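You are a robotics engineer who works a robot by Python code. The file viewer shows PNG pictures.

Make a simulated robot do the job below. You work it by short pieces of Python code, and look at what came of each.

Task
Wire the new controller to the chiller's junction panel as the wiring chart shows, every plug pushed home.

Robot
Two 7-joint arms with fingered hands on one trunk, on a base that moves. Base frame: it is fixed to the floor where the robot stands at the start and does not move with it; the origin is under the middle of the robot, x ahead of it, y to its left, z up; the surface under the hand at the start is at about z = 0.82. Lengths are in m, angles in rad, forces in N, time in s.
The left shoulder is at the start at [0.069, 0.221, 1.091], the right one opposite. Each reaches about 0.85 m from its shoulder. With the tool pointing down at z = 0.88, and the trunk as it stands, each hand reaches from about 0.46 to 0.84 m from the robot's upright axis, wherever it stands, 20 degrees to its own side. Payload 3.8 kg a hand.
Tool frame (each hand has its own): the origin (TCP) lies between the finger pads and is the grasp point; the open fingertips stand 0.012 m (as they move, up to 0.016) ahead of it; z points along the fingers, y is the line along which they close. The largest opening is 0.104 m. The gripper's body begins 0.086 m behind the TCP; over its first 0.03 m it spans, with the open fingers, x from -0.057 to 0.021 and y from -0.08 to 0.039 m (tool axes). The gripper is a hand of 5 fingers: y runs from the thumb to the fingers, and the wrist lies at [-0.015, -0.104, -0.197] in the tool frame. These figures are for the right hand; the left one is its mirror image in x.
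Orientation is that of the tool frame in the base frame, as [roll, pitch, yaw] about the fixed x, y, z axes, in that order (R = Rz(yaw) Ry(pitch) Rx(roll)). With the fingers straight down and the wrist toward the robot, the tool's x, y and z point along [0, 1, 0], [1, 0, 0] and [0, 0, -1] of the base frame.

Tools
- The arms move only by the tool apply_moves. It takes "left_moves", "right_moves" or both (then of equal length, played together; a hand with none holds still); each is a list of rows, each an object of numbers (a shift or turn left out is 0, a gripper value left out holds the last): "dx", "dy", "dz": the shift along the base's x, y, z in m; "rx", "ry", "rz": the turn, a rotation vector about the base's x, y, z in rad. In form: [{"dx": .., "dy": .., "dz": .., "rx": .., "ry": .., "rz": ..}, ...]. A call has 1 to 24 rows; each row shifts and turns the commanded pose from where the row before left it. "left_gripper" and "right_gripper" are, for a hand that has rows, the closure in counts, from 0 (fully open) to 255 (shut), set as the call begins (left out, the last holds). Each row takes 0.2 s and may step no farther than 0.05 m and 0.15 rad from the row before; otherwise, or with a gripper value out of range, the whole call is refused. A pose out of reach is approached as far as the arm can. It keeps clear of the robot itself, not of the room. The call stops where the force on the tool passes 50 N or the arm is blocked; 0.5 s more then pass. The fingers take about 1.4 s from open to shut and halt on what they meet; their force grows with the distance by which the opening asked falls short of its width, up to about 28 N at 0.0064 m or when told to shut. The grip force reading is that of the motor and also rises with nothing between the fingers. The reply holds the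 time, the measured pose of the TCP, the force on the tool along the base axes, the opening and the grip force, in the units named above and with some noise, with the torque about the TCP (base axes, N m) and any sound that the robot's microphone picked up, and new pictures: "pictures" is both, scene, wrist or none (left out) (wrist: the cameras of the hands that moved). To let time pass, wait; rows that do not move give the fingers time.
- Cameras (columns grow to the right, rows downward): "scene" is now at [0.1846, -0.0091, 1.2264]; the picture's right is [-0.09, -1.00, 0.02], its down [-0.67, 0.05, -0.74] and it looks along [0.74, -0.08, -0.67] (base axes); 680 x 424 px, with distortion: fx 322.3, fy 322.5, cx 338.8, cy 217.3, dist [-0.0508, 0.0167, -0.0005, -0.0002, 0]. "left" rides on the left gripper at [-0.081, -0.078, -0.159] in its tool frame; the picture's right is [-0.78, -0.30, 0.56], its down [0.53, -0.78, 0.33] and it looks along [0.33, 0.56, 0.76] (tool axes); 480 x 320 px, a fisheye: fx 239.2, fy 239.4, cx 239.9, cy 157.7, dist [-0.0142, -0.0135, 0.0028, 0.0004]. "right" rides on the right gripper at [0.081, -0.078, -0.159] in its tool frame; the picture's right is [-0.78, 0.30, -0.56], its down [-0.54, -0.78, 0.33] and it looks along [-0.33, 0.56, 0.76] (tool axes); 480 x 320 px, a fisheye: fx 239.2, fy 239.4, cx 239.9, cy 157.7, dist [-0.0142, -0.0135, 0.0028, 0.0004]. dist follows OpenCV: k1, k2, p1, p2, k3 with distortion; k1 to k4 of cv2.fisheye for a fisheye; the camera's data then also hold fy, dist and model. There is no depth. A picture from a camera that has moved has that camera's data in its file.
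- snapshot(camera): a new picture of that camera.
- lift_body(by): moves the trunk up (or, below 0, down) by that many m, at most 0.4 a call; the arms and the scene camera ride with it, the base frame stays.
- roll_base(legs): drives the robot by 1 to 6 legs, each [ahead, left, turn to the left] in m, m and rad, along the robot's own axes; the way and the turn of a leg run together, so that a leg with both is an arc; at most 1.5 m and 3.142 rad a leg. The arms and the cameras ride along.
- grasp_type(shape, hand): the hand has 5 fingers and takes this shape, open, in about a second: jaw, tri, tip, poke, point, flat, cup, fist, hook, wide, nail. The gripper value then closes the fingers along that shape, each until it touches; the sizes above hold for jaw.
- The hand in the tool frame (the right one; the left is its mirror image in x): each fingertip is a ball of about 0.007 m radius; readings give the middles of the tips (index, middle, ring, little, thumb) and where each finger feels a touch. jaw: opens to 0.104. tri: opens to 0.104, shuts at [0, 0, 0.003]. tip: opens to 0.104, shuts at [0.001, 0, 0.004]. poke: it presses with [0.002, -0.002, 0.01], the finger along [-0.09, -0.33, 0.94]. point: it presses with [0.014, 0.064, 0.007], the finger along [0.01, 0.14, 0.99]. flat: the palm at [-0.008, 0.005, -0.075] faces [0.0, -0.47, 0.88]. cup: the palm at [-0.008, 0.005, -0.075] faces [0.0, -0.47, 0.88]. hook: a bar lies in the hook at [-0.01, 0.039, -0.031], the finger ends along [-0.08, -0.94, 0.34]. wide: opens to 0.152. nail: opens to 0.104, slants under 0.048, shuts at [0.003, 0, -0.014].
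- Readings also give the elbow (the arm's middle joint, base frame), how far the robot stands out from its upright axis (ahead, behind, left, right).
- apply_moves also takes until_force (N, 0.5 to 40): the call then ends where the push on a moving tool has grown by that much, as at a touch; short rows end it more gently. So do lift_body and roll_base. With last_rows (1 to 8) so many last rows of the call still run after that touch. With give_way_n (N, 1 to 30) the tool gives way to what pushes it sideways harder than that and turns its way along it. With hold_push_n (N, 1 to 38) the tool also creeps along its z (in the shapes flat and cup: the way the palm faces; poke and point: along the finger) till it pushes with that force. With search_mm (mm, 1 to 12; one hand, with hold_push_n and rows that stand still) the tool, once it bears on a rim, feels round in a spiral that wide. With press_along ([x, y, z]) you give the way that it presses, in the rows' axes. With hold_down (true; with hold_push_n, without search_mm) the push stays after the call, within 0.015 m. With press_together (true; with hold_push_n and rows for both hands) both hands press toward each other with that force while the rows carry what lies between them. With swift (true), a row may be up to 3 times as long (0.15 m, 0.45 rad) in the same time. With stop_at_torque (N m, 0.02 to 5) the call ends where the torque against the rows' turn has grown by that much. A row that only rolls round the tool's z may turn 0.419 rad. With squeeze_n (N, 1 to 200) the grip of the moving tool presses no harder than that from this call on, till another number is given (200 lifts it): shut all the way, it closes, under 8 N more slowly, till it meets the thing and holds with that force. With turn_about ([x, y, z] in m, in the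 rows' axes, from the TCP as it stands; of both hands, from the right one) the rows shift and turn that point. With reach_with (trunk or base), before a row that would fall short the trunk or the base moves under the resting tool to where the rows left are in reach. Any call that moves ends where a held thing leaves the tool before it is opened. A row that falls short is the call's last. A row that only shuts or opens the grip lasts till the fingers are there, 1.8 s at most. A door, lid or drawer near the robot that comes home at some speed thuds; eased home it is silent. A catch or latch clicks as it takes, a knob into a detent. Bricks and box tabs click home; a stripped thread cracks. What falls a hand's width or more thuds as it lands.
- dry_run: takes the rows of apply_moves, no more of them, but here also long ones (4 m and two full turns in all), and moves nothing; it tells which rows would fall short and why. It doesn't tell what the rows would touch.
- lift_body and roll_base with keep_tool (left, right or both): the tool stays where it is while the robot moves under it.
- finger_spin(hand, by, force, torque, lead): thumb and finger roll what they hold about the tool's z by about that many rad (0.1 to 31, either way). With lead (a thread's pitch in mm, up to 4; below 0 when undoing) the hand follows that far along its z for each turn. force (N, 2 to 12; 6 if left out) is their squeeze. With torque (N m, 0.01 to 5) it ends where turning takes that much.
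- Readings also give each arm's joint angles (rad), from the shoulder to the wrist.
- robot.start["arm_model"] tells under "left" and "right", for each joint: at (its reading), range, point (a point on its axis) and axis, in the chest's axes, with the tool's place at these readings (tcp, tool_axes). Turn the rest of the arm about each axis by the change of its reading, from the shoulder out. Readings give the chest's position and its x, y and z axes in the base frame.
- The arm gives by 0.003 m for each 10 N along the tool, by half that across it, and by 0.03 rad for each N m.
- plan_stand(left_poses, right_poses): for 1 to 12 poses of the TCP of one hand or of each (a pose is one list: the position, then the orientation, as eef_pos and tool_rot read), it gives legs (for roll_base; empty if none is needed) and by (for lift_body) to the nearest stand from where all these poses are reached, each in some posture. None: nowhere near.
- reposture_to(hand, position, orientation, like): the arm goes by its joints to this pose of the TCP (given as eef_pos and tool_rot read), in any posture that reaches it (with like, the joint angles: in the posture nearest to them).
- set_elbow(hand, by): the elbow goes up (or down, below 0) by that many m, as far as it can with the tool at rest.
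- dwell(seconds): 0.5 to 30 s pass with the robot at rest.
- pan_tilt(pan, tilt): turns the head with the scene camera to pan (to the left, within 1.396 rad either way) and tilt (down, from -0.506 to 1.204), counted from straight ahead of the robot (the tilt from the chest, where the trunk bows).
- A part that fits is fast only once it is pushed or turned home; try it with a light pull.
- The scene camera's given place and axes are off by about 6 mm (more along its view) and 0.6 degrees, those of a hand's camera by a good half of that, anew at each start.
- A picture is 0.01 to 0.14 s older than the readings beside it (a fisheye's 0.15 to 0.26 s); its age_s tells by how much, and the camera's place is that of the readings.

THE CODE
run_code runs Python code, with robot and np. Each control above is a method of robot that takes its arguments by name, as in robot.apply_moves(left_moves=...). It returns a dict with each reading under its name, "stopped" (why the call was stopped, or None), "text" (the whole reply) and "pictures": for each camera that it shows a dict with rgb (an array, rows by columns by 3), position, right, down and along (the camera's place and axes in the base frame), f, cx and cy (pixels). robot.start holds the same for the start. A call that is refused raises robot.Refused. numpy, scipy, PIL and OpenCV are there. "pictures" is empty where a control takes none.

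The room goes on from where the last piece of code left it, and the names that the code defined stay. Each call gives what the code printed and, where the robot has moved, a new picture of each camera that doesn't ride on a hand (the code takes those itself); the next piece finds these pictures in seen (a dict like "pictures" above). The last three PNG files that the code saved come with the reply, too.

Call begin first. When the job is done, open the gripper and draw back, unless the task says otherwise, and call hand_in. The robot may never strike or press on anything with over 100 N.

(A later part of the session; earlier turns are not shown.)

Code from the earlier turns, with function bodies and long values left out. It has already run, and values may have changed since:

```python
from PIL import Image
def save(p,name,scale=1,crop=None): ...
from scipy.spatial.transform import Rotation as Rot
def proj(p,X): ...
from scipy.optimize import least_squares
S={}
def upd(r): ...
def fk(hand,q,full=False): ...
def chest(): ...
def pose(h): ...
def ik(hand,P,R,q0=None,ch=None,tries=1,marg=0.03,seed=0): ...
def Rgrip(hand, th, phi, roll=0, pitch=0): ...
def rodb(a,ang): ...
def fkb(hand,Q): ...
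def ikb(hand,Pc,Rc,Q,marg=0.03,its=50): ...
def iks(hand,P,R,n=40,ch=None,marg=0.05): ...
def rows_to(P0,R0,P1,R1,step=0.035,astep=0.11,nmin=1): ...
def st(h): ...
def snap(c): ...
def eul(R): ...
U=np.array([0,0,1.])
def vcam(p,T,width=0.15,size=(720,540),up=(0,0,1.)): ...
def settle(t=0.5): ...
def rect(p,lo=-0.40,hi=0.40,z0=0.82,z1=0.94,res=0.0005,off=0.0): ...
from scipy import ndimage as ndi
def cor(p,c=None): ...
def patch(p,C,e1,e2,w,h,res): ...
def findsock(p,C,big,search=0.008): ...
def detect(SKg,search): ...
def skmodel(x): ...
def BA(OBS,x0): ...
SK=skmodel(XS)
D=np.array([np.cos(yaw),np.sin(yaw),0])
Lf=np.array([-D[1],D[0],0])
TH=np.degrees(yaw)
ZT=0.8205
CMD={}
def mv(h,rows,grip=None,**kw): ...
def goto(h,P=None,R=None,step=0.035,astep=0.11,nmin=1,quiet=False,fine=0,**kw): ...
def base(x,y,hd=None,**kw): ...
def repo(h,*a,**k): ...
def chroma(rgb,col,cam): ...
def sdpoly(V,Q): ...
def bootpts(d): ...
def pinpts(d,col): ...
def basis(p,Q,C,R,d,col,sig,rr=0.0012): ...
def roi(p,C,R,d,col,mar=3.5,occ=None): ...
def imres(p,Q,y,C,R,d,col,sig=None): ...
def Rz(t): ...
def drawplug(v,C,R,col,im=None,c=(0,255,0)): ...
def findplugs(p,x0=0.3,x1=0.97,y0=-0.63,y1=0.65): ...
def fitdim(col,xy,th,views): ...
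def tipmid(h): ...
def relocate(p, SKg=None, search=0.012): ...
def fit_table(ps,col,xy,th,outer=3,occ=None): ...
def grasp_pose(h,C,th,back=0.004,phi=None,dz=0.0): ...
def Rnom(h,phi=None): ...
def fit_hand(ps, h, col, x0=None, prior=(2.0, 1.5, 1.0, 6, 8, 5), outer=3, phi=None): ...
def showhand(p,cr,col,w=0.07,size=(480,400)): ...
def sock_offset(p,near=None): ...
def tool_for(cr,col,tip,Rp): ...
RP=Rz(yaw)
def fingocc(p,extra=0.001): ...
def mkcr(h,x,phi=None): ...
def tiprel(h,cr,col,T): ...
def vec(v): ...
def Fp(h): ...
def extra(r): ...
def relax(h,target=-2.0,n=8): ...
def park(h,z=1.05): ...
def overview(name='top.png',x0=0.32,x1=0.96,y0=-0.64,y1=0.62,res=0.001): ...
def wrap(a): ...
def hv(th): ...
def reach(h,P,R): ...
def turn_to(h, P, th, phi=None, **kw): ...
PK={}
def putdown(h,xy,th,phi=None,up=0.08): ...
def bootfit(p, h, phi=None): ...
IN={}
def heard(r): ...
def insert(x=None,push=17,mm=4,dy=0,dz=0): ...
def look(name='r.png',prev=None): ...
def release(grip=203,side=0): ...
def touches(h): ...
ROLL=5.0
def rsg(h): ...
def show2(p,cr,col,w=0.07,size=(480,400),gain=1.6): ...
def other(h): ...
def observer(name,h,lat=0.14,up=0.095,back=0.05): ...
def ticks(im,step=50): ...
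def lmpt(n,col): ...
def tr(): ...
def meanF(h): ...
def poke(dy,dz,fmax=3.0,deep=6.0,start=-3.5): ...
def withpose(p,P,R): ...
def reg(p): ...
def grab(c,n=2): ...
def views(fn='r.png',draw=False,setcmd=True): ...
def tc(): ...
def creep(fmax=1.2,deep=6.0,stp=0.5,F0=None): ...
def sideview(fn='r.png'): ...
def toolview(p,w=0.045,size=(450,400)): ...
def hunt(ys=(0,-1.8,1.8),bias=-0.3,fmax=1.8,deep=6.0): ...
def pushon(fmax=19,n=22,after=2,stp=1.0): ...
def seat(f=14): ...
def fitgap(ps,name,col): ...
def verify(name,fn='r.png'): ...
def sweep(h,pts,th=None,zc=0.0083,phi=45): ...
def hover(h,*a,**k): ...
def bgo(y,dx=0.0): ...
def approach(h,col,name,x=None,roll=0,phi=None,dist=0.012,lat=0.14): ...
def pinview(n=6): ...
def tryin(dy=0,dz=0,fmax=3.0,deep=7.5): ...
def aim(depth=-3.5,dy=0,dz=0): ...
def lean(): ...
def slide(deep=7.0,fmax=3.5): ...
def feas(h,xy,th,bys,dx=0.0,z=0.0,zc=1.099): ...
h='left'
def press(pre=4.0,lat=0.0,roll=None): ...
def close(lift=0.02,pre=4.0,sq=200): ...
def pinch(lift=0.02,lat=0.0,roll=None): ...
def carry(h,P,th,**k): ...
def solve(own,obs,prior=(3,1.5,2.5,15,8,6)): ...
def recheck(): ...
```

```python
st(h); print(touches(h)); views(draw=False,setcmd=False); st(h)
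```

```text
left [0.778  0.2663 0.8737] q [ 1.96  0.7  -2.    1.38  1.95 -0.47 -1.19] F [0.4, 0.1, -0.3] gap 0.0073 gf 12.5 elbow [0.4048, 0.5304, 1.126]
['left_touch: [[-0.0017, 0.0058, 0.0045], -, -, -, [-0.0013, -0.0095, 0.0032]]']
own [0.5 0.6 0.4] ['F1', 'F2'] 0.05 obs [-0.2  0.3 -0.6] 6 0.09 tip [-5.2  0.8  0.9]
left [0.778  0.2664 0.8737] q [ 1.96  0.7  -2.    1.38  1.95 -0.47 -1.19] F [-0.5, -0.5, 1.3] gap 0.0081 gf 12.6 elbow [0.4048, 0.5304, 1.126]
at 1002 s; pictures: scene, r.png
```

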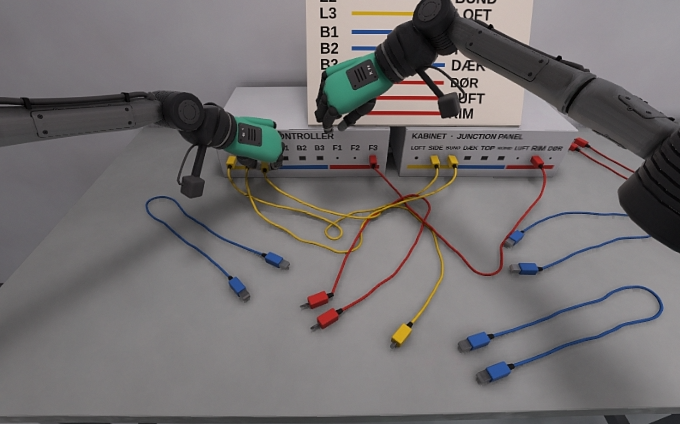

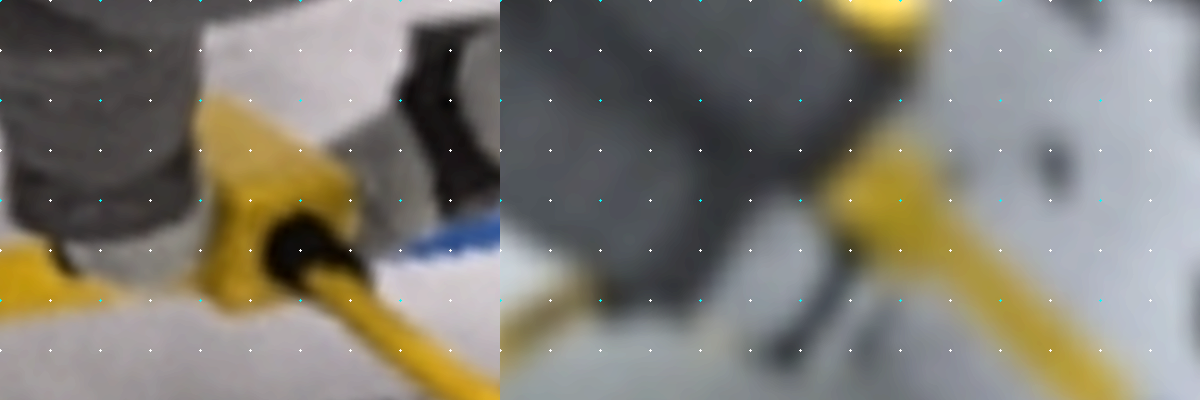

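```python
IN['x']=np.array([0,1.0,1.0,0,-2,3.]); IN['cr']=mkcr(h,IN['x']); IN['Rp']=RP@Rot.from_euler('x',6,degrees=True).as_matrix()
mv(h,[vec(-D*0.003)]*2); mv(h,[{}]*3,grip=255,squeeze_n=14); aim(-9); settle(3); print(touches(h)); st(h); views(draw=True)
```

```text
['left_touch: [[-0.001, 0.0055, 0.0037], -, -, -, [0.0025, -0.0084, 0.0035]]']
left [0.7766 0.2675 0.874 ] q [ 1.89  0.74 -1.91  1.37  2.06 -0.52 -1.52] F [0.7, -0.5, -0.6] gap 0.0081 gf 6.5 elbow [0.3959, 0.5442, 1.1125]
own [ 0.2  0.1 -0.1] ['F2'] 0.0 obs [-0.4 -0.2 -0.3] 4 0.05 tip [-8.7  0.2 -0. ]
at 1010 s; pictures: scene, r.png
```

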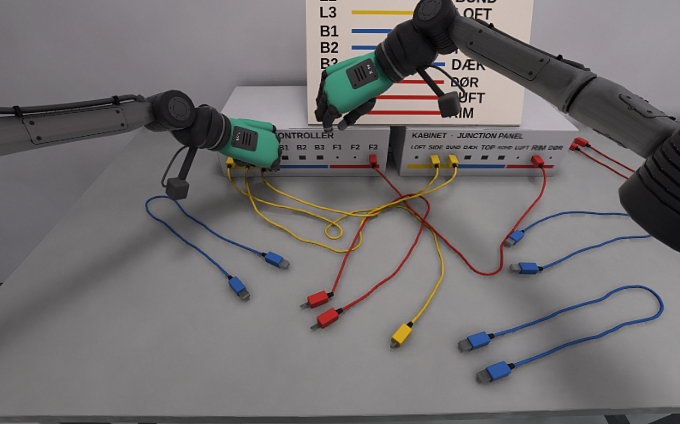

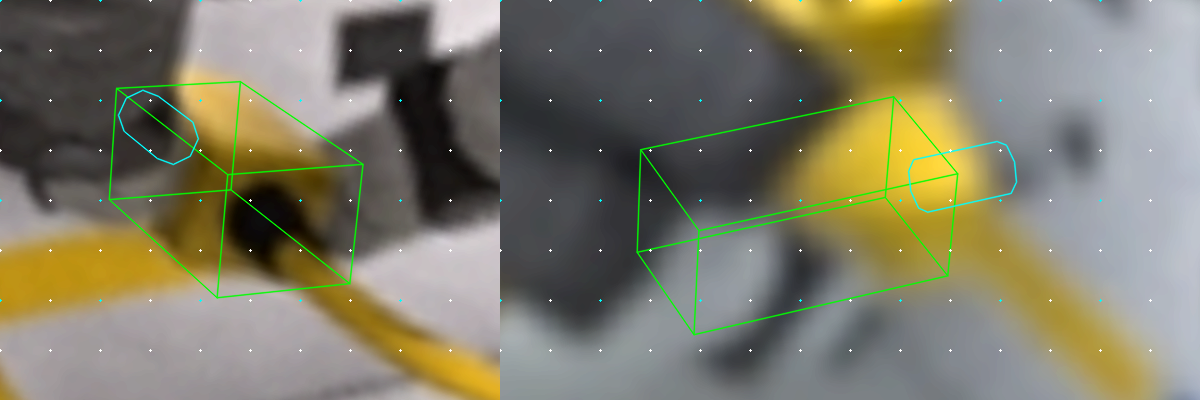

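```python
def bootuv(p):
    h=p['cam']; P,R=p['tool']; c,r=IN['cr']; C=P+R@(c-r[:,0]*0.016); Rp=R@r
    im,X,ok=patch(p,C,Rp[:,1],Rp[:,2],0.006,0.006,0.0002); g=ndi.gaussian_filter(im.max(2),7); g[[0,-1]]=255
    i=np.unravel_index(np.argmin(g),g.shape); return (Rp.T@(X[i]-C)*1000)[1:]
out=[]
for k in range(24):
    settle(0.7); t=np.array(S[h+'_fingertips']); out.append(np.r_[t[0,0]*1e3,t[4,0]*1e3,t[0,2]*1e3,t[4,2]*1e3,bootuv(cor(grab(h,1)))])
np.set_printoptions(linewidth=220); print(np.array(out).T.round(1))
```

```text
[[-1.8 -0.6 -0.6 -0.6 -0.6 -0.6 -0.6 -0.6 -0.6 -0.6 -0.6 -0.6 -0.6 -0.6 -0.6 -0.6 -0.6 -0.6 -0.6 -0.6 -0.6 -0.6 -1.5 -1.5]
 [ 2.7  4.3  4.3  4.3  4.3  4.3  4.3  4.3  4.3  4.3  4.3  4.3  4.3  4.3  4.3  4.3  4.3  4.3  4.3  4.3  4.3  4.3  4.3  4.3]
 [ 4.5  3.6  3.6  3.6  3.6  3.6  3.6  3.6  3.6  3.6  3.6  3.6  3.6  3.6  3.6  3.6  3.6  3.6  3.6  3.6  3.6  3.6  3.   3. ]
 [ 2.4  2.9  2.9  2.9  2.9  2.9  2.9  2.9  2.9  2.9  2.9  2.9  2.9  2.9  2.9  2.9  2.9  2.9  2.9  2.9  2.9  2.9  3.9  3.9]
 [ 6.   6.   6.   6.   6.   6.   6.   6.   6.   6.   6.   6.   6.   6.   6.   6.   6.   6.   6.   6.   6.   6.   6.   6. ]
 [ 2.4  2.8  2.8  2.8  2.8  2.8  2.8  2.8  2.6  2.8  2.8  2.6  2.6  2.6  2.6  2.6  2.8  2.6  2.6  2.6  2.6  2.8  2.6  3. ]]
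at 1028 s; pictures: scene
```

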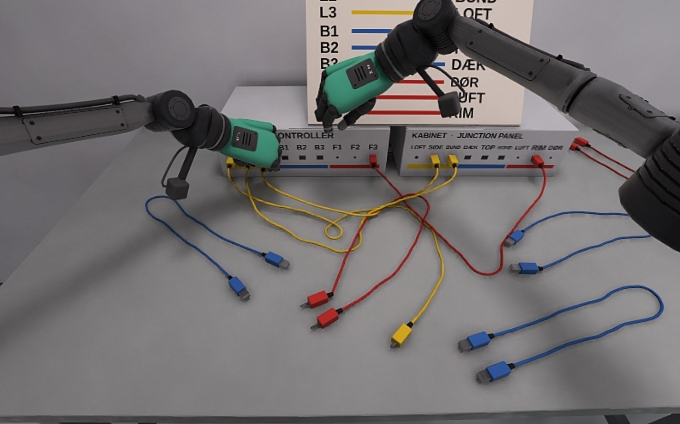

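```python
print(touches(h)); views(draw=False)
```

```text
['left_touch: [[-0.0013, 0.005, 0.0038], -, -, -, [0.0034, -0.0102, 0.0029]]']
own [ 0.1  0.1 -0.1] ['F2'] 0.0 obs [-0.4 -0.1 -0.3] 4 0.06 tip [-8.7  0.2 -0. ]
at 1030 s; pictures: scene, r.png
```

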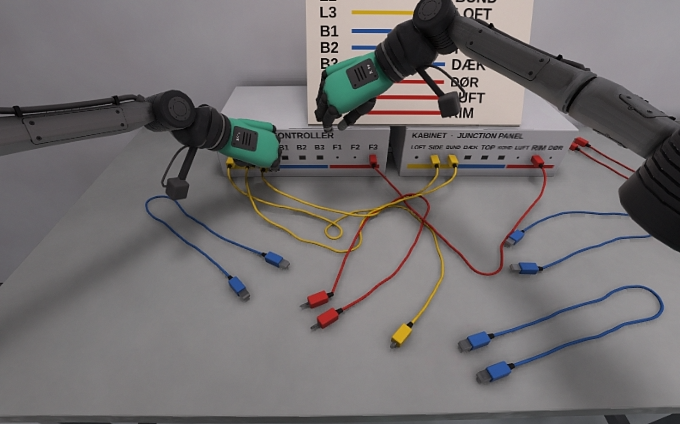

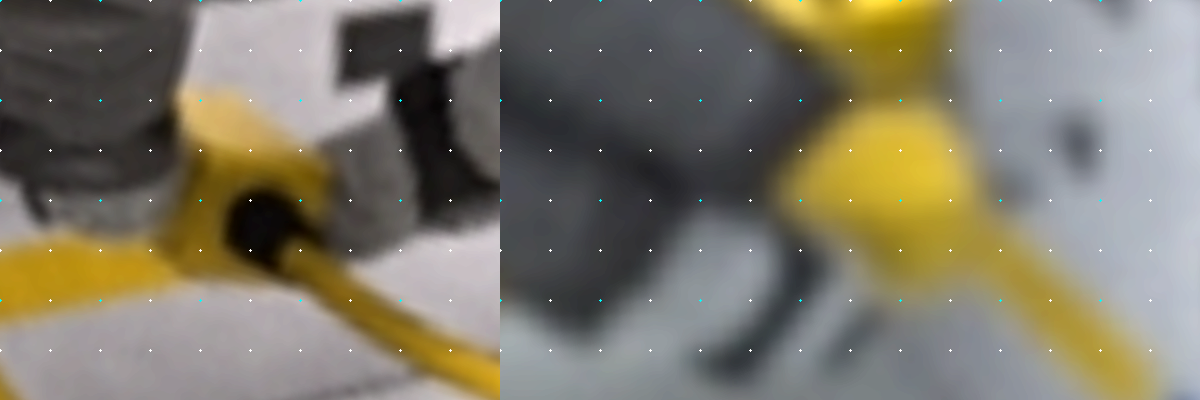

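```python
IN['x'][3]=8
solve(dict(boot=(297,255,7),base=(260,225),brt=(332,165,7),blt=(208,152,7),bld=(190,272,8),brd=(318,288,8),frt=(228,95,8)),dict(frt=(965,185,12),flt=(915,110,14),frd=(950,290,14),tip=(1027,185,7)))
IN['Rp']=RP@Rot.from_euler('x',IN['x'][3]+4,degrees=True).as_matrix(); recheck()
```

```text
x [ 2.5  2.   0.4  6.2  0.9 -0.5 -0.3 -0.1 -0.1] max res 1.0 tip [-6.3 -0.1 -2. ]
own [0.3 0.1 0.6] ['F1', 'F2'] 0.01 obs [-0.4 -0.1 -0.4] 4 0.06 tip [-4.2 -1.4 -0.3]
pin z -0.5 contrast 19 lean 45.2
at 1032 s; pictures: scene, r.png
```

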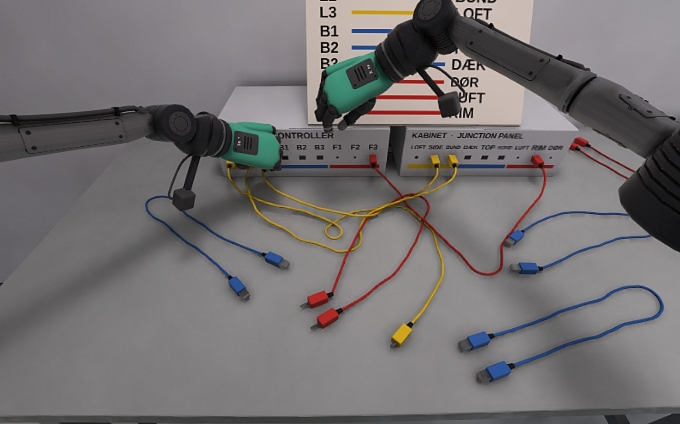

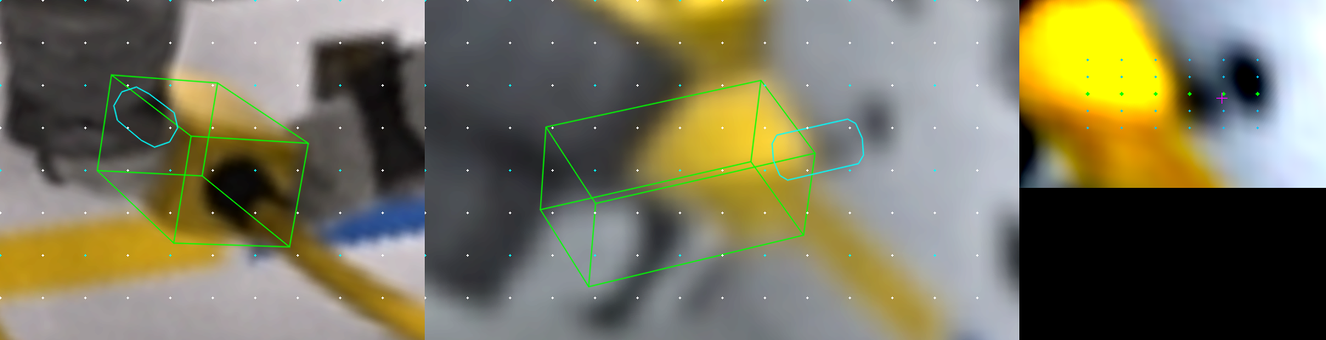

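```python
aim(-4,-0.4,0.2); ok=slide(5.5,3.0); im=pinview(4)[2]; views(draw=True,setcmd=False)
a=np.array(Image.open('r.png')); b=np.zeros((400,im.shape[1],3),np.uint8); b[:im.shape[0]]=im; save(np.hstack([a,b]),'r.png',0.85)
```

```text
slide -2.0:-0.1 0.0:-0.2 1.3:0.5 2.5:1.8 3.8:2.8 5.0:3.5 F [-3.5  1.5  0.3] 14.0
own [-0.  -0.  -0.1] ['F1', 'F2'] 0.02 obs [-0.1  0.2 -0.7] 5 0.1 tip [ 5.  -0.4  0.2]
at 1040 s; pictures: scene, r.png
```

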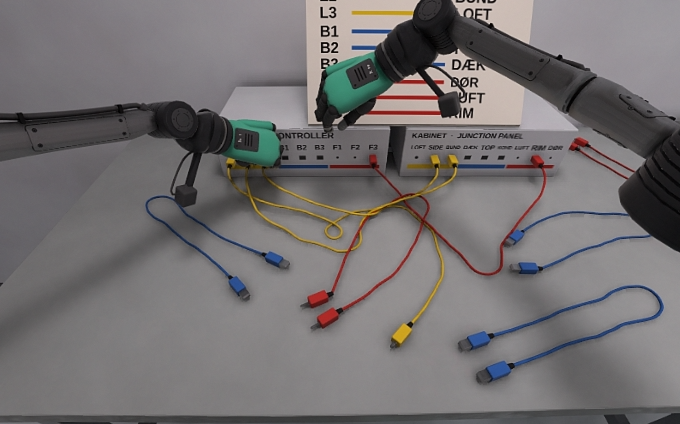

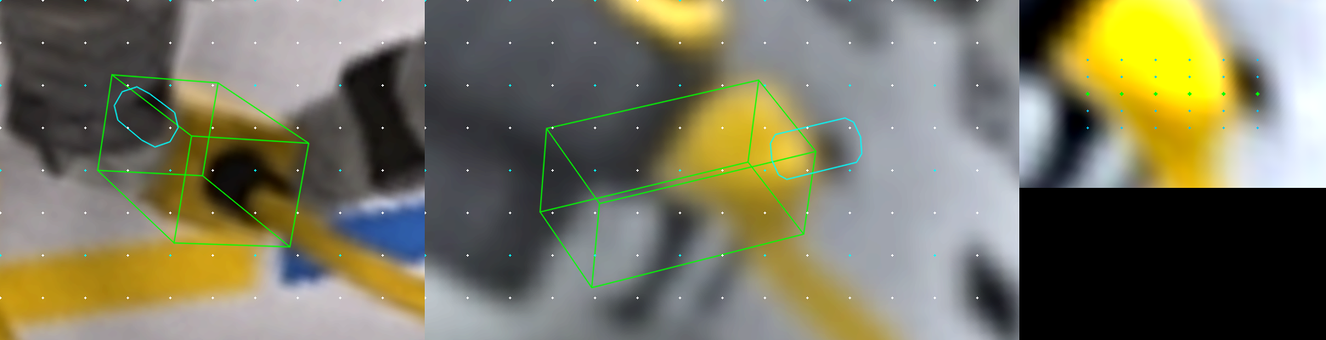

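```python
def finish(side=0,grip=205,sq=22,fmax=18):
    h=IN['h']; F=meanF(h); mv(h,[vec(RP@np.clip([0,F[1],F[2]],-2,2)*0.0003)]+[{}]*2,grip=255,squeeze_n=sq)
    sn=pushon(fmax)
    if sn: seat(12); release(grip,side=side); verify(IN['name'])
    else: views(draw=True,setcmd=False)
    return sn
print(finish(side=-1))
```

```text
push 6:4 7:7 8:7 9:7 10:9 11:10 12:12 13:12 14:14 15:16 16:17 17:13['heard: snap'] 18:14 19:14 cmd [19.   0.4  0.9] meas [12.3 -0.7  1. ] [-14.5  -0.8  -0.6] 0.0071 22.0
released [ 0.3  1.1 -0.1] [-0.9  0.8  0.3]
gap fit L3 [ 0.6 14.3  2.6  0.1]
True
at 1061 s; pictures: scene, r.png
```

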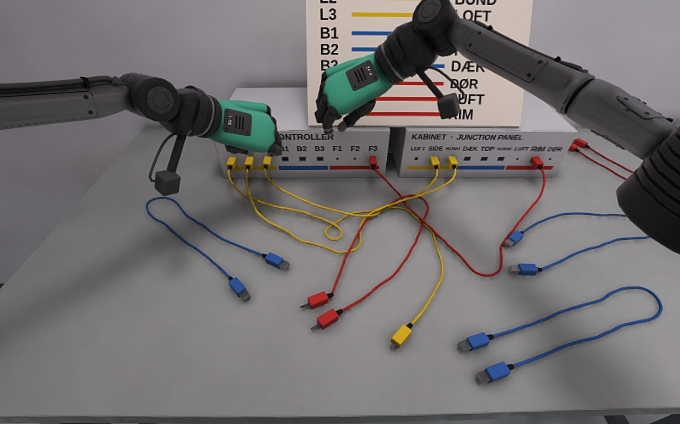

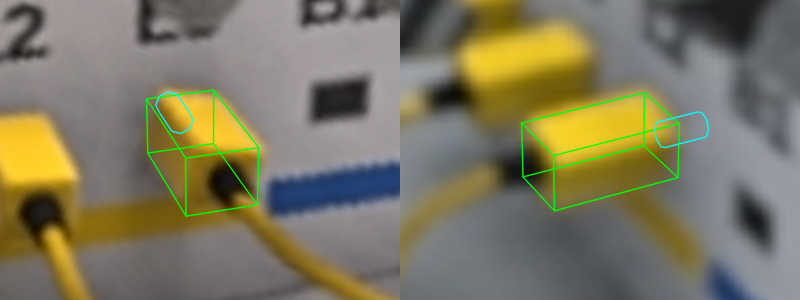

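```python
def park(h,z=1.05):
    bx,by,bh=S['robot x, y, heading']; sg=1 if h=='left' else -1; CMD.pop(h,None)
    P0,R0=pose(h)
    if P0[2]<0.95: goto(h,[P0[0]-(0.03 if P0[0]>0.7 else 0),P0[1],0.96])
    turn_to(h,np.array([bx,by,z])+D*0.53+Lf*0.38*sg,TH)
park('left'); park('right'); bgo(-0.12,dx=-0.03); psc=overview(x0=0.35,x1=0.92,y0=-0.4,y1=0.4,res=0.0008)
for o in findplugs(psc,x1=0.77): print(o[0],np.round(o[1:],3))
```

```text
base [0.0258, -0.1151, -0.07] None
Y [  0.741  -0.037 341.   ]
Y [  0.681   0.083 512.   ]
Y [  0.44   0.06 584.  ]
R [  0.502   0.17  591.   ]
R [  0.471   0.157 580.   ]
B [  0.607  -0.18  485.   ]
B [  0.583   0.242 386.   ]
B [  0.538  -0.167 494.   ]
B [  0.534   0.294 317.   ]
B [  0.426  -0.04  464.   ]
B [  0.385  -0.05  435.   ]
at 1070 s; pictures: scene, top.png
```

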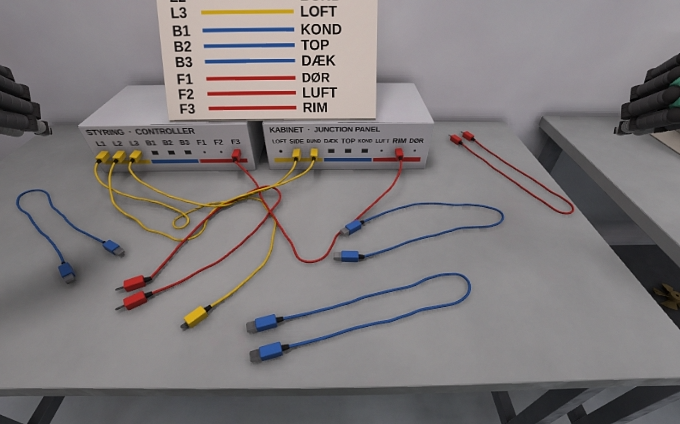

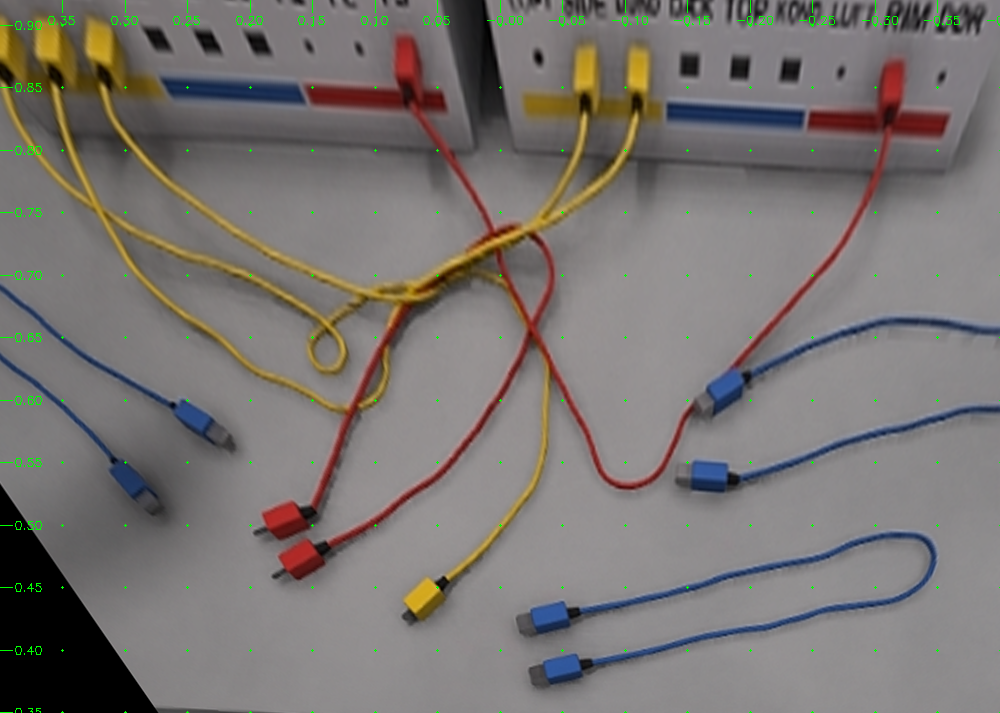

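```python
def prepost(h,xy,th,up=0.10,off=(0.05,0),dth=-12):
    P,R=grasp_pose(h,[*xy,0],th,0.006); Ph=P+U*up+np.r_[off,0]; Rh=Rgrip(h,th+dth*(1 if h=='left' else -1),45)
    Q,pts=iks(h,Ph,Rh,marg=0.02); m=(Q[:,5]<0)&(Q[:,0]>0.9)&(Q[:,4]>-0.5); q=Q[m][np.argmax(Q[m][:,0])]
    goto(h,(pose(h)[0]+Ph)/2*[1,1,0]+[0.03,0,1.0]); repo(h,Ph,Rh,like=q); st(h); t=reach(h,P,Rgrip(h,th,45,ROLL*rsg(h))).split('\n')[0]; print(t); return 'every' in t
h='left'; C,t1,e=fit_table([psc],'Y',(0.44,0.06),135); print(C,t1,e)
if prepost(h,C[:2],t1):
    ims=hover(h,'Y',C[:2],t1,scene=psc,back=0.006); save(np.hstack(ims),'r.png',0.8)
```

```text
[0.4394 0.0597 0.8267] 133.3849984373327 0.043071050484241424
left [0.4946 0.0541 0.9316] q [ 2.33  0.37 -2.19  1.85  1.52 -1.94  1.59] F [0.0, 0.5, -0.2] gap 0.0227 gf 0.0 elbow [0.361, 0.169, 1.2199]
every row is in reach
scene [0.4394 0.0597] 133.4 0.043 wrist [0.4385 0.06  ] 132.0 0.061
left [0.4455 0.052  0.8552] q [ 2.23  0.28 -2.3   1.87  1.68 -1.87  1.91] F [-0.2, -0.1, -0.7] gap 0.0266 gf 0.0 elbow [0.3783, 0.1428, 1.1975]
at 1078 s; pictures: scene, r.png
```

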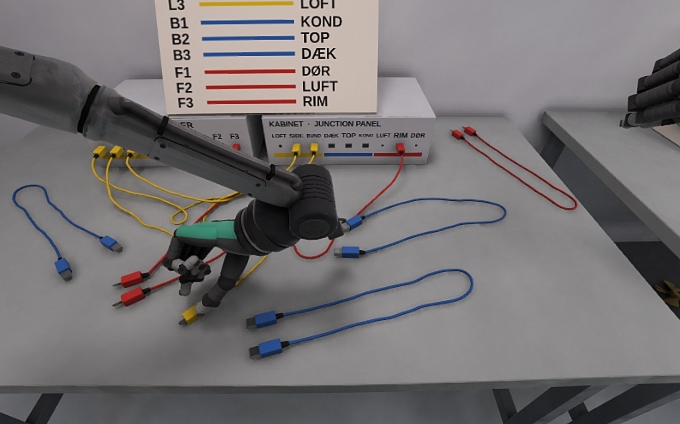

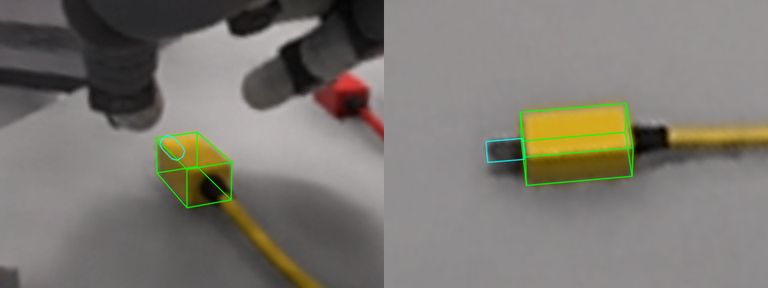

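```python
ok=press(pre=3.0,roll=3) and close(0.02,pre=2.5,sq=16)
if ok:
    settle(2); print(touches(h)); CMD.clear()
    ok=carry(h,[0.50,0.04,0.91],115) and carry(h,[0.60,0.0,0.95],60) and carry(h,[0.66,-0.02,0.95],10)
    base(0.06+0.049*-0.14,-0.14,keep_tool='left')
    approach(h,'Y','LOFT',[PK['along']-1.0,1.5,1.0,3,0,0],roll=-3,dist=0.010)
```

```text
pressed 1.1 (4.5 N) ['left_touch: [-, -, -, -, [-0.0026, -0.0243, 0.0119]]']
closed -0.6 (3.5 N) along 2.1 []
left [0.4449 0.0543 0.8514] q [ 2.22  0.25 -2.33  1.88  1.66 -1.87  1.94] F [0.2, 0.3, 0.1] gap 0.0106 gf 6.9 elbow [0.3773, 0.1338, 1.2005]
['left_touch: [[-0.0016, 0.0081, 0.0038], -, -, -, [-0.0001, -0.0076, 0.0027]]']
['left_touch: [[-0.0013, 0.0082, 0.0044], -, -, -, [0.0014, -0.0073, 0.0037]]']
carry [0.4994 0.0408 0.9092] [ 0.2 -0.6 -0.8] 0.0111 None
carry [0.5989 0.0009 0.9487] [ 0.1  0.6 -0.2] 0.0103 None
carry [ 0.6595 -0.0188  0.9481] [ 0.3  0.7 -1. ] 0.014 None
base [0.0515, -0.1412, -0.074] None
left [ 0.7594 -0.04    0.874 ] q [ 1.74  0.85 -1.75  1.44  2.18 -0.39 -1.64] F [0.6, -0.4, 0.0] gap 0.0141 gf 7.6 elbow [0.3636, 0.2605, 1.0827]
own [ 0.3  0.8 -0. ] ['TOP', 'KOND', 'LUFT'] 0.05 obs [-0.3  0.2  0.2] 5 0.05 tip [-9.8  0.8  0.7]
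at 1112 s; pictures: scene, r2.png, r.png
```

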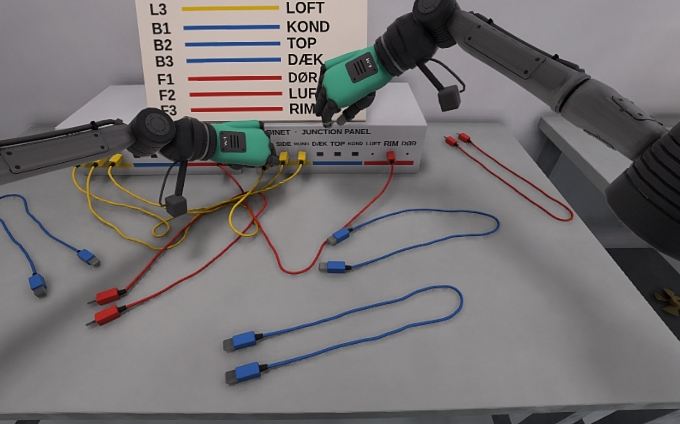

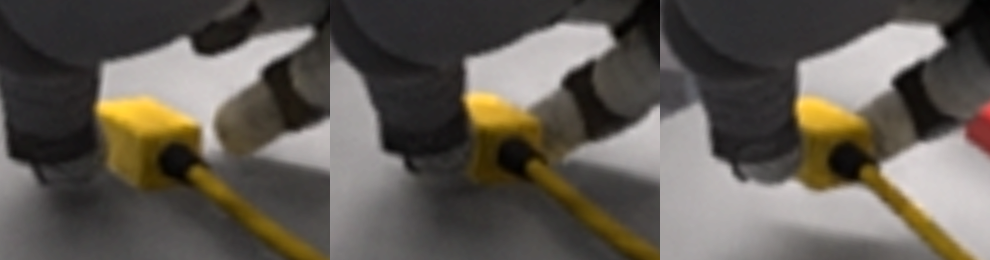

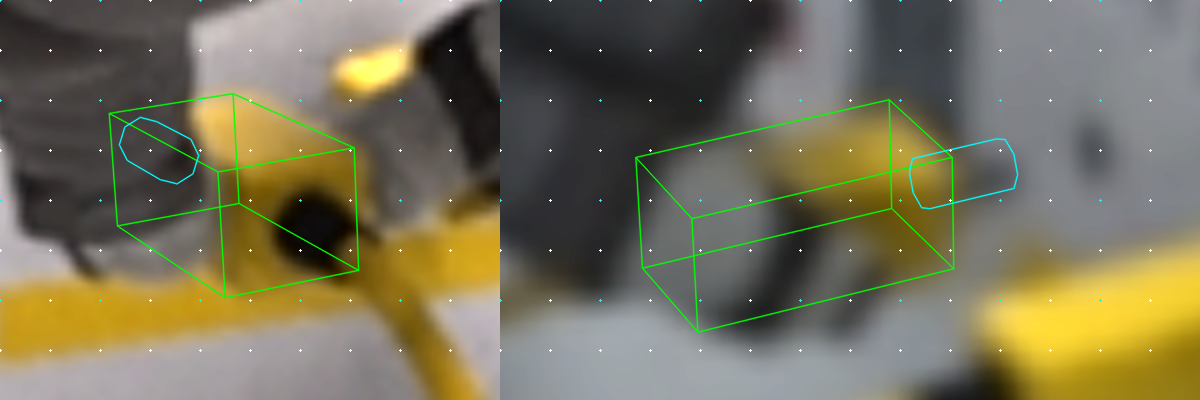

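```python
def both():
    im=pinview(4)[2]; views(draw=True,setcmd=False)
    a=np.array(Image.open('r.png')); b=np.zeros((400,im.shape[1],3),np.uint8); b[:im.shape[0]]=im; save(np.hstack([a,b]),'r.png',0.8)
solve(dict(boot=(352,255,8),base=(312,225),brt=(365,155,7),blt=(243,178,7),bld=(248,298,8),frt=(238,90,8)),dict(frt=(950,165,12),frd=(945,265,14),tip=(1014,172,7)))
aim(-4,0,0); settle(); z,c,im=pinview(); print('pin',z,c); ok=slide(5.5,3.0); both()
```

```text
x [ 1.  -0.2  0.6  1.5 -1.5  1.3  0.  -0.1 -0.1] max res 0.9 tip [-10.   -0.3   0.9]
pin -1.5645660489458084 15.050213
slide -2.0:-0.1 0.0:0.4 1.3:1.3 2.5:2.3 3.8:2.7 5.0:4.4 F [-4.4  1.3  0.4] 16.2
own [-0.4 -0.1  0.1] ['TOP', 'KOND', 'LUFT'] 0.02 obs [-1.2  0.1  0.4] 4 0.03 tip [5. 0. 0.]
at 1121 s; pictures: scene, r.png
```

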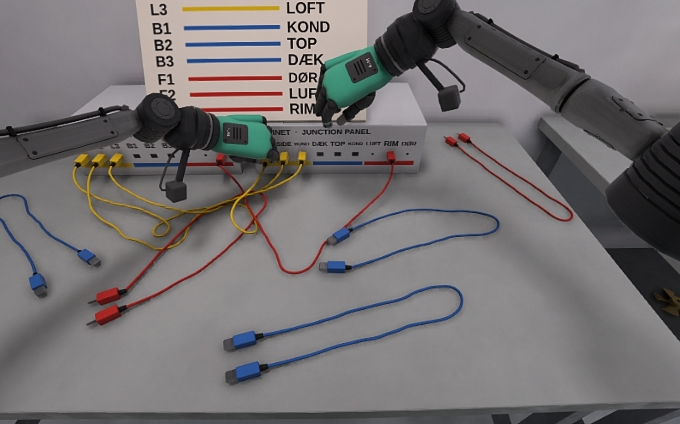

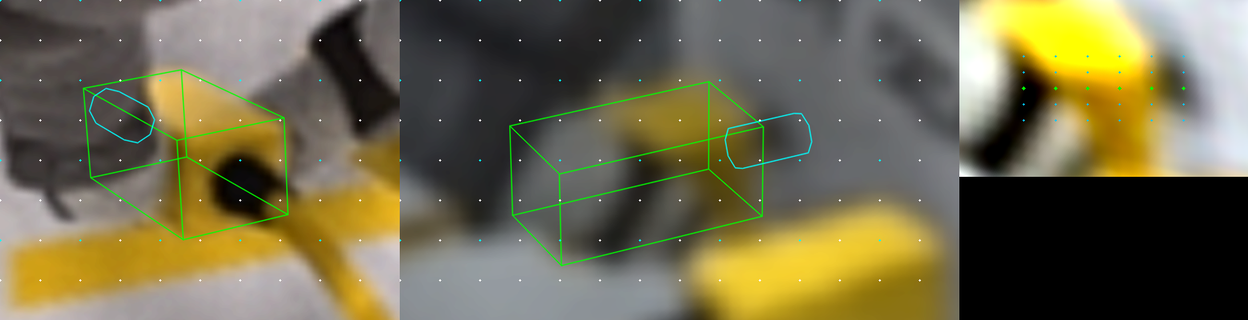

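```python
sn=finish(side=1); print(sn)
if sn:
    park('left'); park('right'); bgo(-0.05); psc=overview(x0=0.35,x1=0.92,y0=-0.5,y1=0.4)
    for o in findplugs(psc,x1=0.77): print(o[0],np.round(o[1:],3))
```

```text
push 6:5 7:6 8:6 9:8 10:10 11:9 12:10 13:12 14:8['heard: snap'] 15:10 16:12 cmd [16.   1.4  0.9] meas [11.9 -0.8  0.2] [-11.5   1.6   0.7] 0.0119 21.6
released [-0.1 -1.4 -0.2] [-0.5  0.6  0. ]
gap fit LOFT [ 0.3  1.5  0.5 -1.6]
True
base [0.059, -0.0476, -0.07] None
Y [  0.736  -0.037 259.   ]
Y [  0.681   0.091 290.   ]
R [  0.502   0.17  556.   ]
R [  0.471   0.157 530.   ]
B [  0.607  -0.181 450.   ]
B [  0.583   0.242 412.   ]
B [  0.534   0.294 422.   ]
B [  0.538  -0.168 485.   ]
B [  0.425  -0.041 437.   ]
B [  0.384  -0.051 420.   ]
at 1148 s; pictures: scene, r.png, top.png
```

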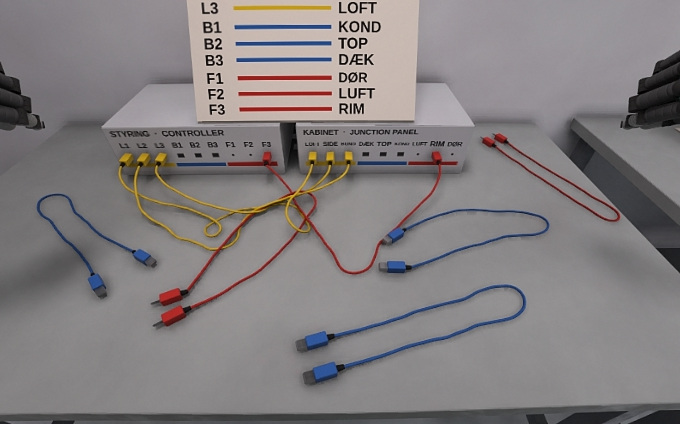

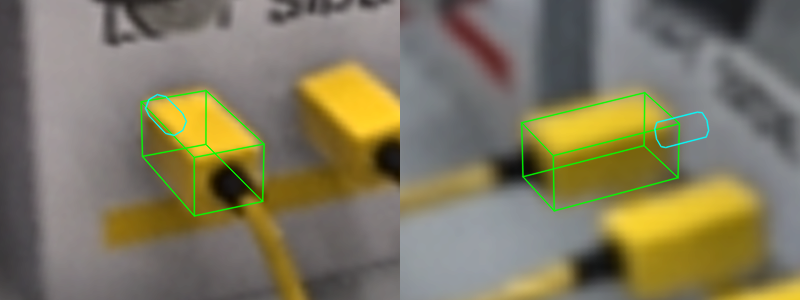

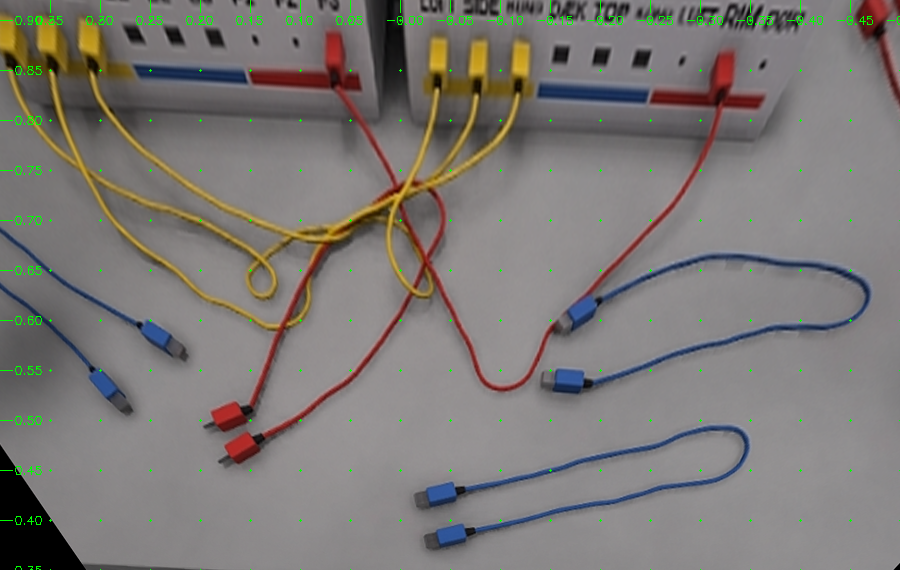

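```python
h='left'; bgo(-0.2); ps=[]
for P,th,ph in (([0.58,-0.16,0.87],-55,40),([0.50,-0.10,0.87],-30,20),([0.62,-0.22,0.875],-20,15)):
    turn_to(h,np.array(P)+U*0.08,th,ph,grip=120); goto(h,P); settle(); ps.append(cor(grab(h,6))); goto(h,np.array(P)+U*0.08)
turn_to(h,[0.76,-0.20,0.94],-10,45); settle(); ps.append(cor(grab(h,6)))
T=[np.array([0.60,-0.172,0.827]),np.array([0.538,-0.155,0.827]),np.array([0.424,-0.03,0.827])]
rows=[np.hstack([np.clip(vcam(p,t,0.06,(330,230))['rgb']*1.4,0,255).astype(np.uint8) for t in T]) for p in ps[:3]]
rows.append(np.clip(vcam(ps[3],SK[13],0.14,(990,230))['rgb']*1.6,0,255).astype(np.uint8)); save(np.vstack(rows),'l.png'); park(h)
```

```text
base [0.0504, -0.2002, -0.072] None
at 1172 s; pictures: scene, l.png
```

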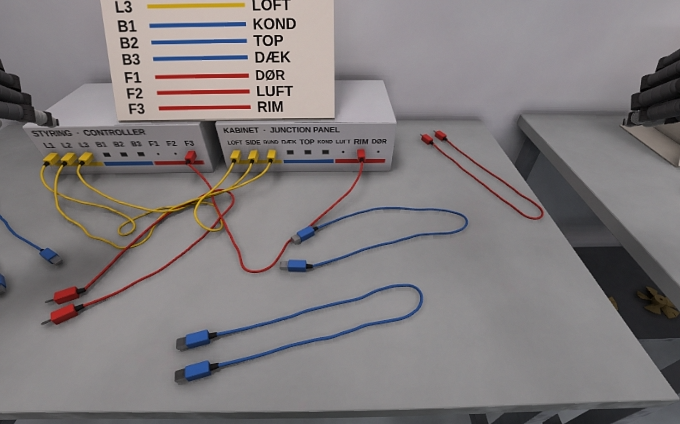

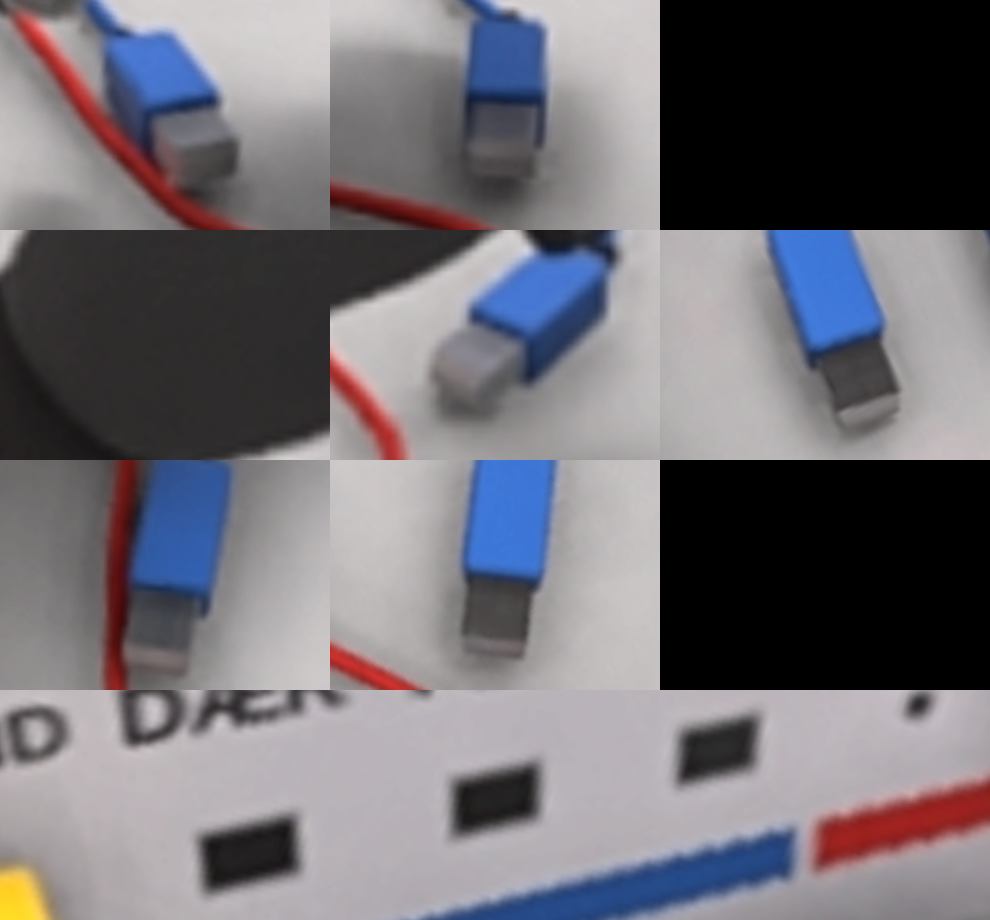

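```python
psc=cor(grab('scene',2)); h='left'
turn_to(h,[0.62,-0.08,0.97],50)
ims=hover(h,'B',(0.538,-0.168),88,scene=psc,back=0.006); save(np.hstack(ims),'r.png',0.8)
```

```text
scene [ 0.5373 -0.1668] 84.4 0.042 wrist [ 0.5371 -0.1653] 84.9 0.06
left [ 0.5348 -0.1748  0.8566] q [ 1.93  0.15 -1.95  1.81  0.97 -1.9   1.34] F [0.6, 0.0, -0.2] gap 0.0262 gf 0.0 elbow [0.422, 0.0148, 1.1274]
at 1179 s; pictures: scene, r.png
```

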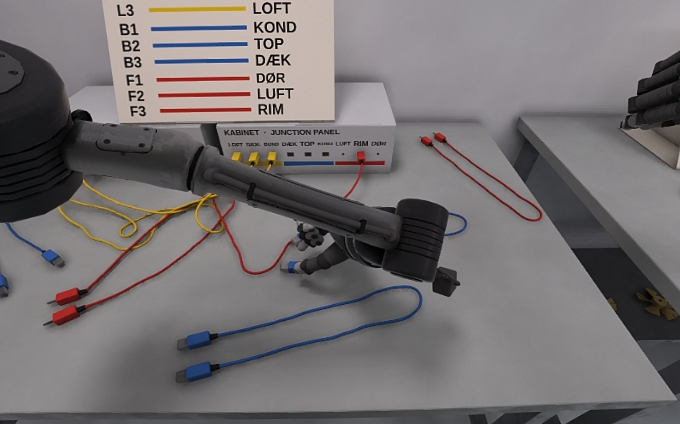

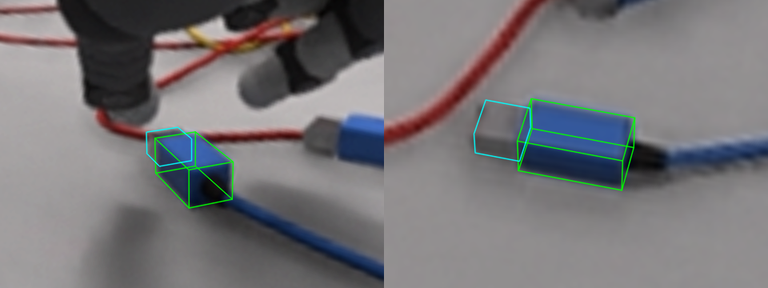

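```python
ok=press(pre=3.0,roll=2) and close(0.02,pre=2.5,sq=16)
if ok:
    settle(2); print(touches(h)); CMD.clear()
    ok=carry(h,[0.58,-0.19,0.93],60) and carry(h,[0.66,-0.17,0.94],10)
    base(0.06+0.049*-0.24,-0.24,keep_tool='left')
    approach(h,'B','DAEK',[PK['along']-1.0,0.5,1.0,2,0,0],roll=0,dist=0.010)
```

```text
pressed 0.3 (4.1 N) ['left_touch: [-, -, -, -, [-0.003, -0.024, 0.0133]]']
closed 3.1 (-0.5 N) along 2.6 []
left [ 0.5373 -0.1747  0.8529] q [ 1.93  0.15 -1.97  1.81  0.94 -1.9   1.37] F [-0.7, 0.8, 0.1] gap 0.0083 gf 15.5 elbow [0.4265, 0.011, 1.1259]
['left_touch: [[0.0006, 0.0016, 0.0024], -, -, -, [0.0131, -0.0071, -0.0001]]']
['left_touch: [[0.001, 0.0018, 0.0026], -, -, -, [0.0134, -0.007, 0.0002]]']
carry [ 0.5794 -0.1891  0.9305] [-0.2  0.8 -0.5] 0.0072 None
carry [ 0.6624 -0.1711  0.9403] [ 0.  -0.2  0.5] 0.0072 None
base [0.0457, -0.243, -0.075] None
left [ 0.7519 -0.1481  0.8747] q [ 1.83  0.81 -1.86  1.45  2.06 -0.36 -1.49] F [0.8, -0.2, -0.4] gap 0.0046 gf 16.3 elbow [0.3656, 0.1516, 1.1005]
own [0. 0. 0.] [] 0 obs [0.6 0.9 0.2] 4 0.1 tip [-9.2 -0.5  1.1]
at 1210 s; pictures: scene, r2.png, r.png
```

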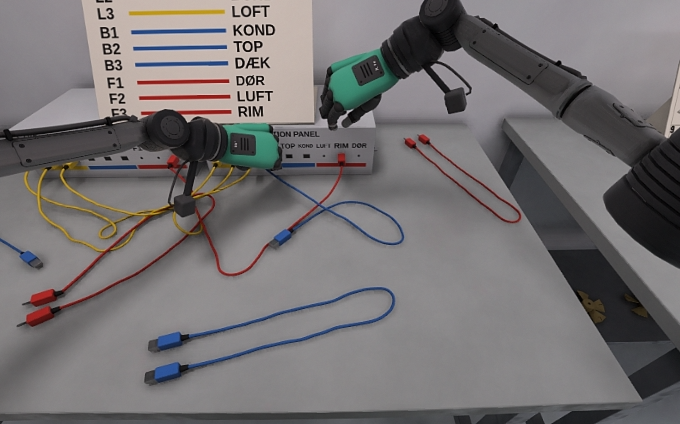

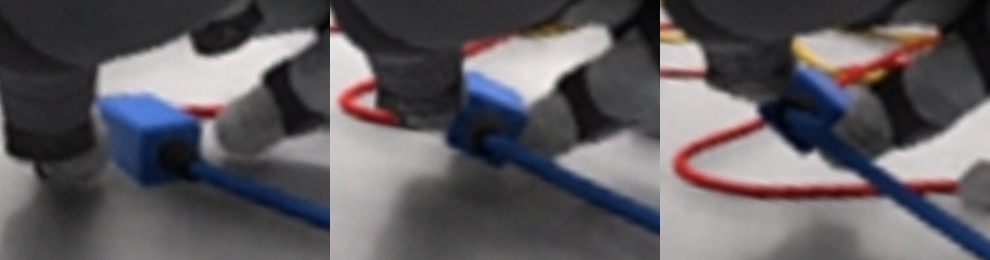

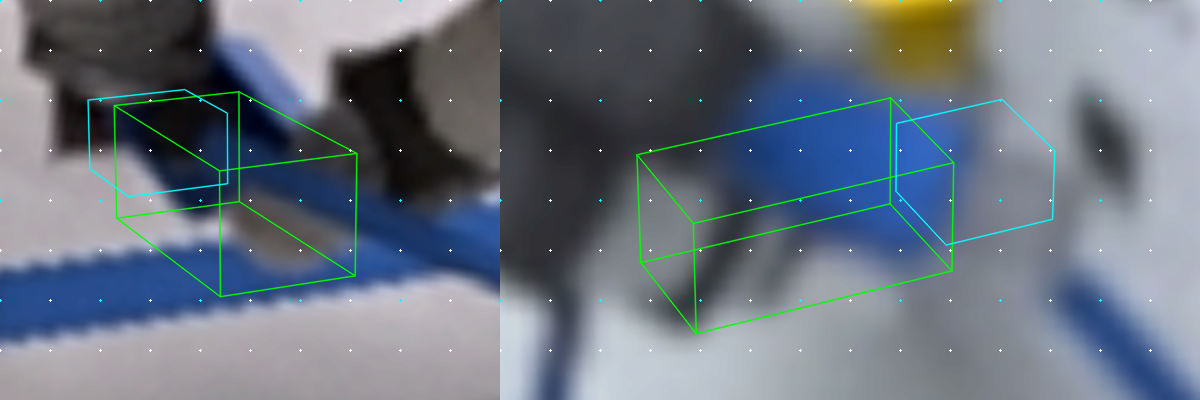

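```python
def touchdown(h,maxmm=12,f=0.9,stp=0.6):
    F0=meanF(h)[2]; n=0
    for k in range(int(maxmm/stp)):
        mv(h,[vec(-U*stp*0.001)]); F=meanF(h)[2]-F0
        if F>f: return True
    return False
h='left'; CMD.clear(); goto(h,pose(h)[0]-D*0.03,step=0.01); park('right')
R=Rgrip(h,TH,42,-14); P=np.array([0.685,-0.135,ZT+0.022]); goto(h,P+U*0.02,R,step=0.01,astep=0.04); goto(h,P,R,step=0.005,until_force=4)
print(touchdown(h,14,stp=1.0),pose(h)[0][2]-ZT,touches(h)); pa=cor(grab(h,2))
mv(h,[{},{},{}],grip=180); settle(); pb=cor(grab(h,2)); goto(h,pose(h)[0]+U*0.03,step=0.008); goto(h,R=Rgrip(h,TH,45)); settle(); pc=cor(grab(h,3))
save(np.hstack([np.clip(vcam(p,pa['tool'][0],0.09,(400,300))['rgb']*1.5,0,255).astype(np.uint8) for p in(pa,pb,pc)]),'r2.png')
```

```text
True 0.010399999999999965 ['left_touch: [[-0.001, 0.0012, 0.0023], -, -, -, [0.013, -0.0066, -0.0023]]']
at 1237 s; pictures: scene, r2.png
```

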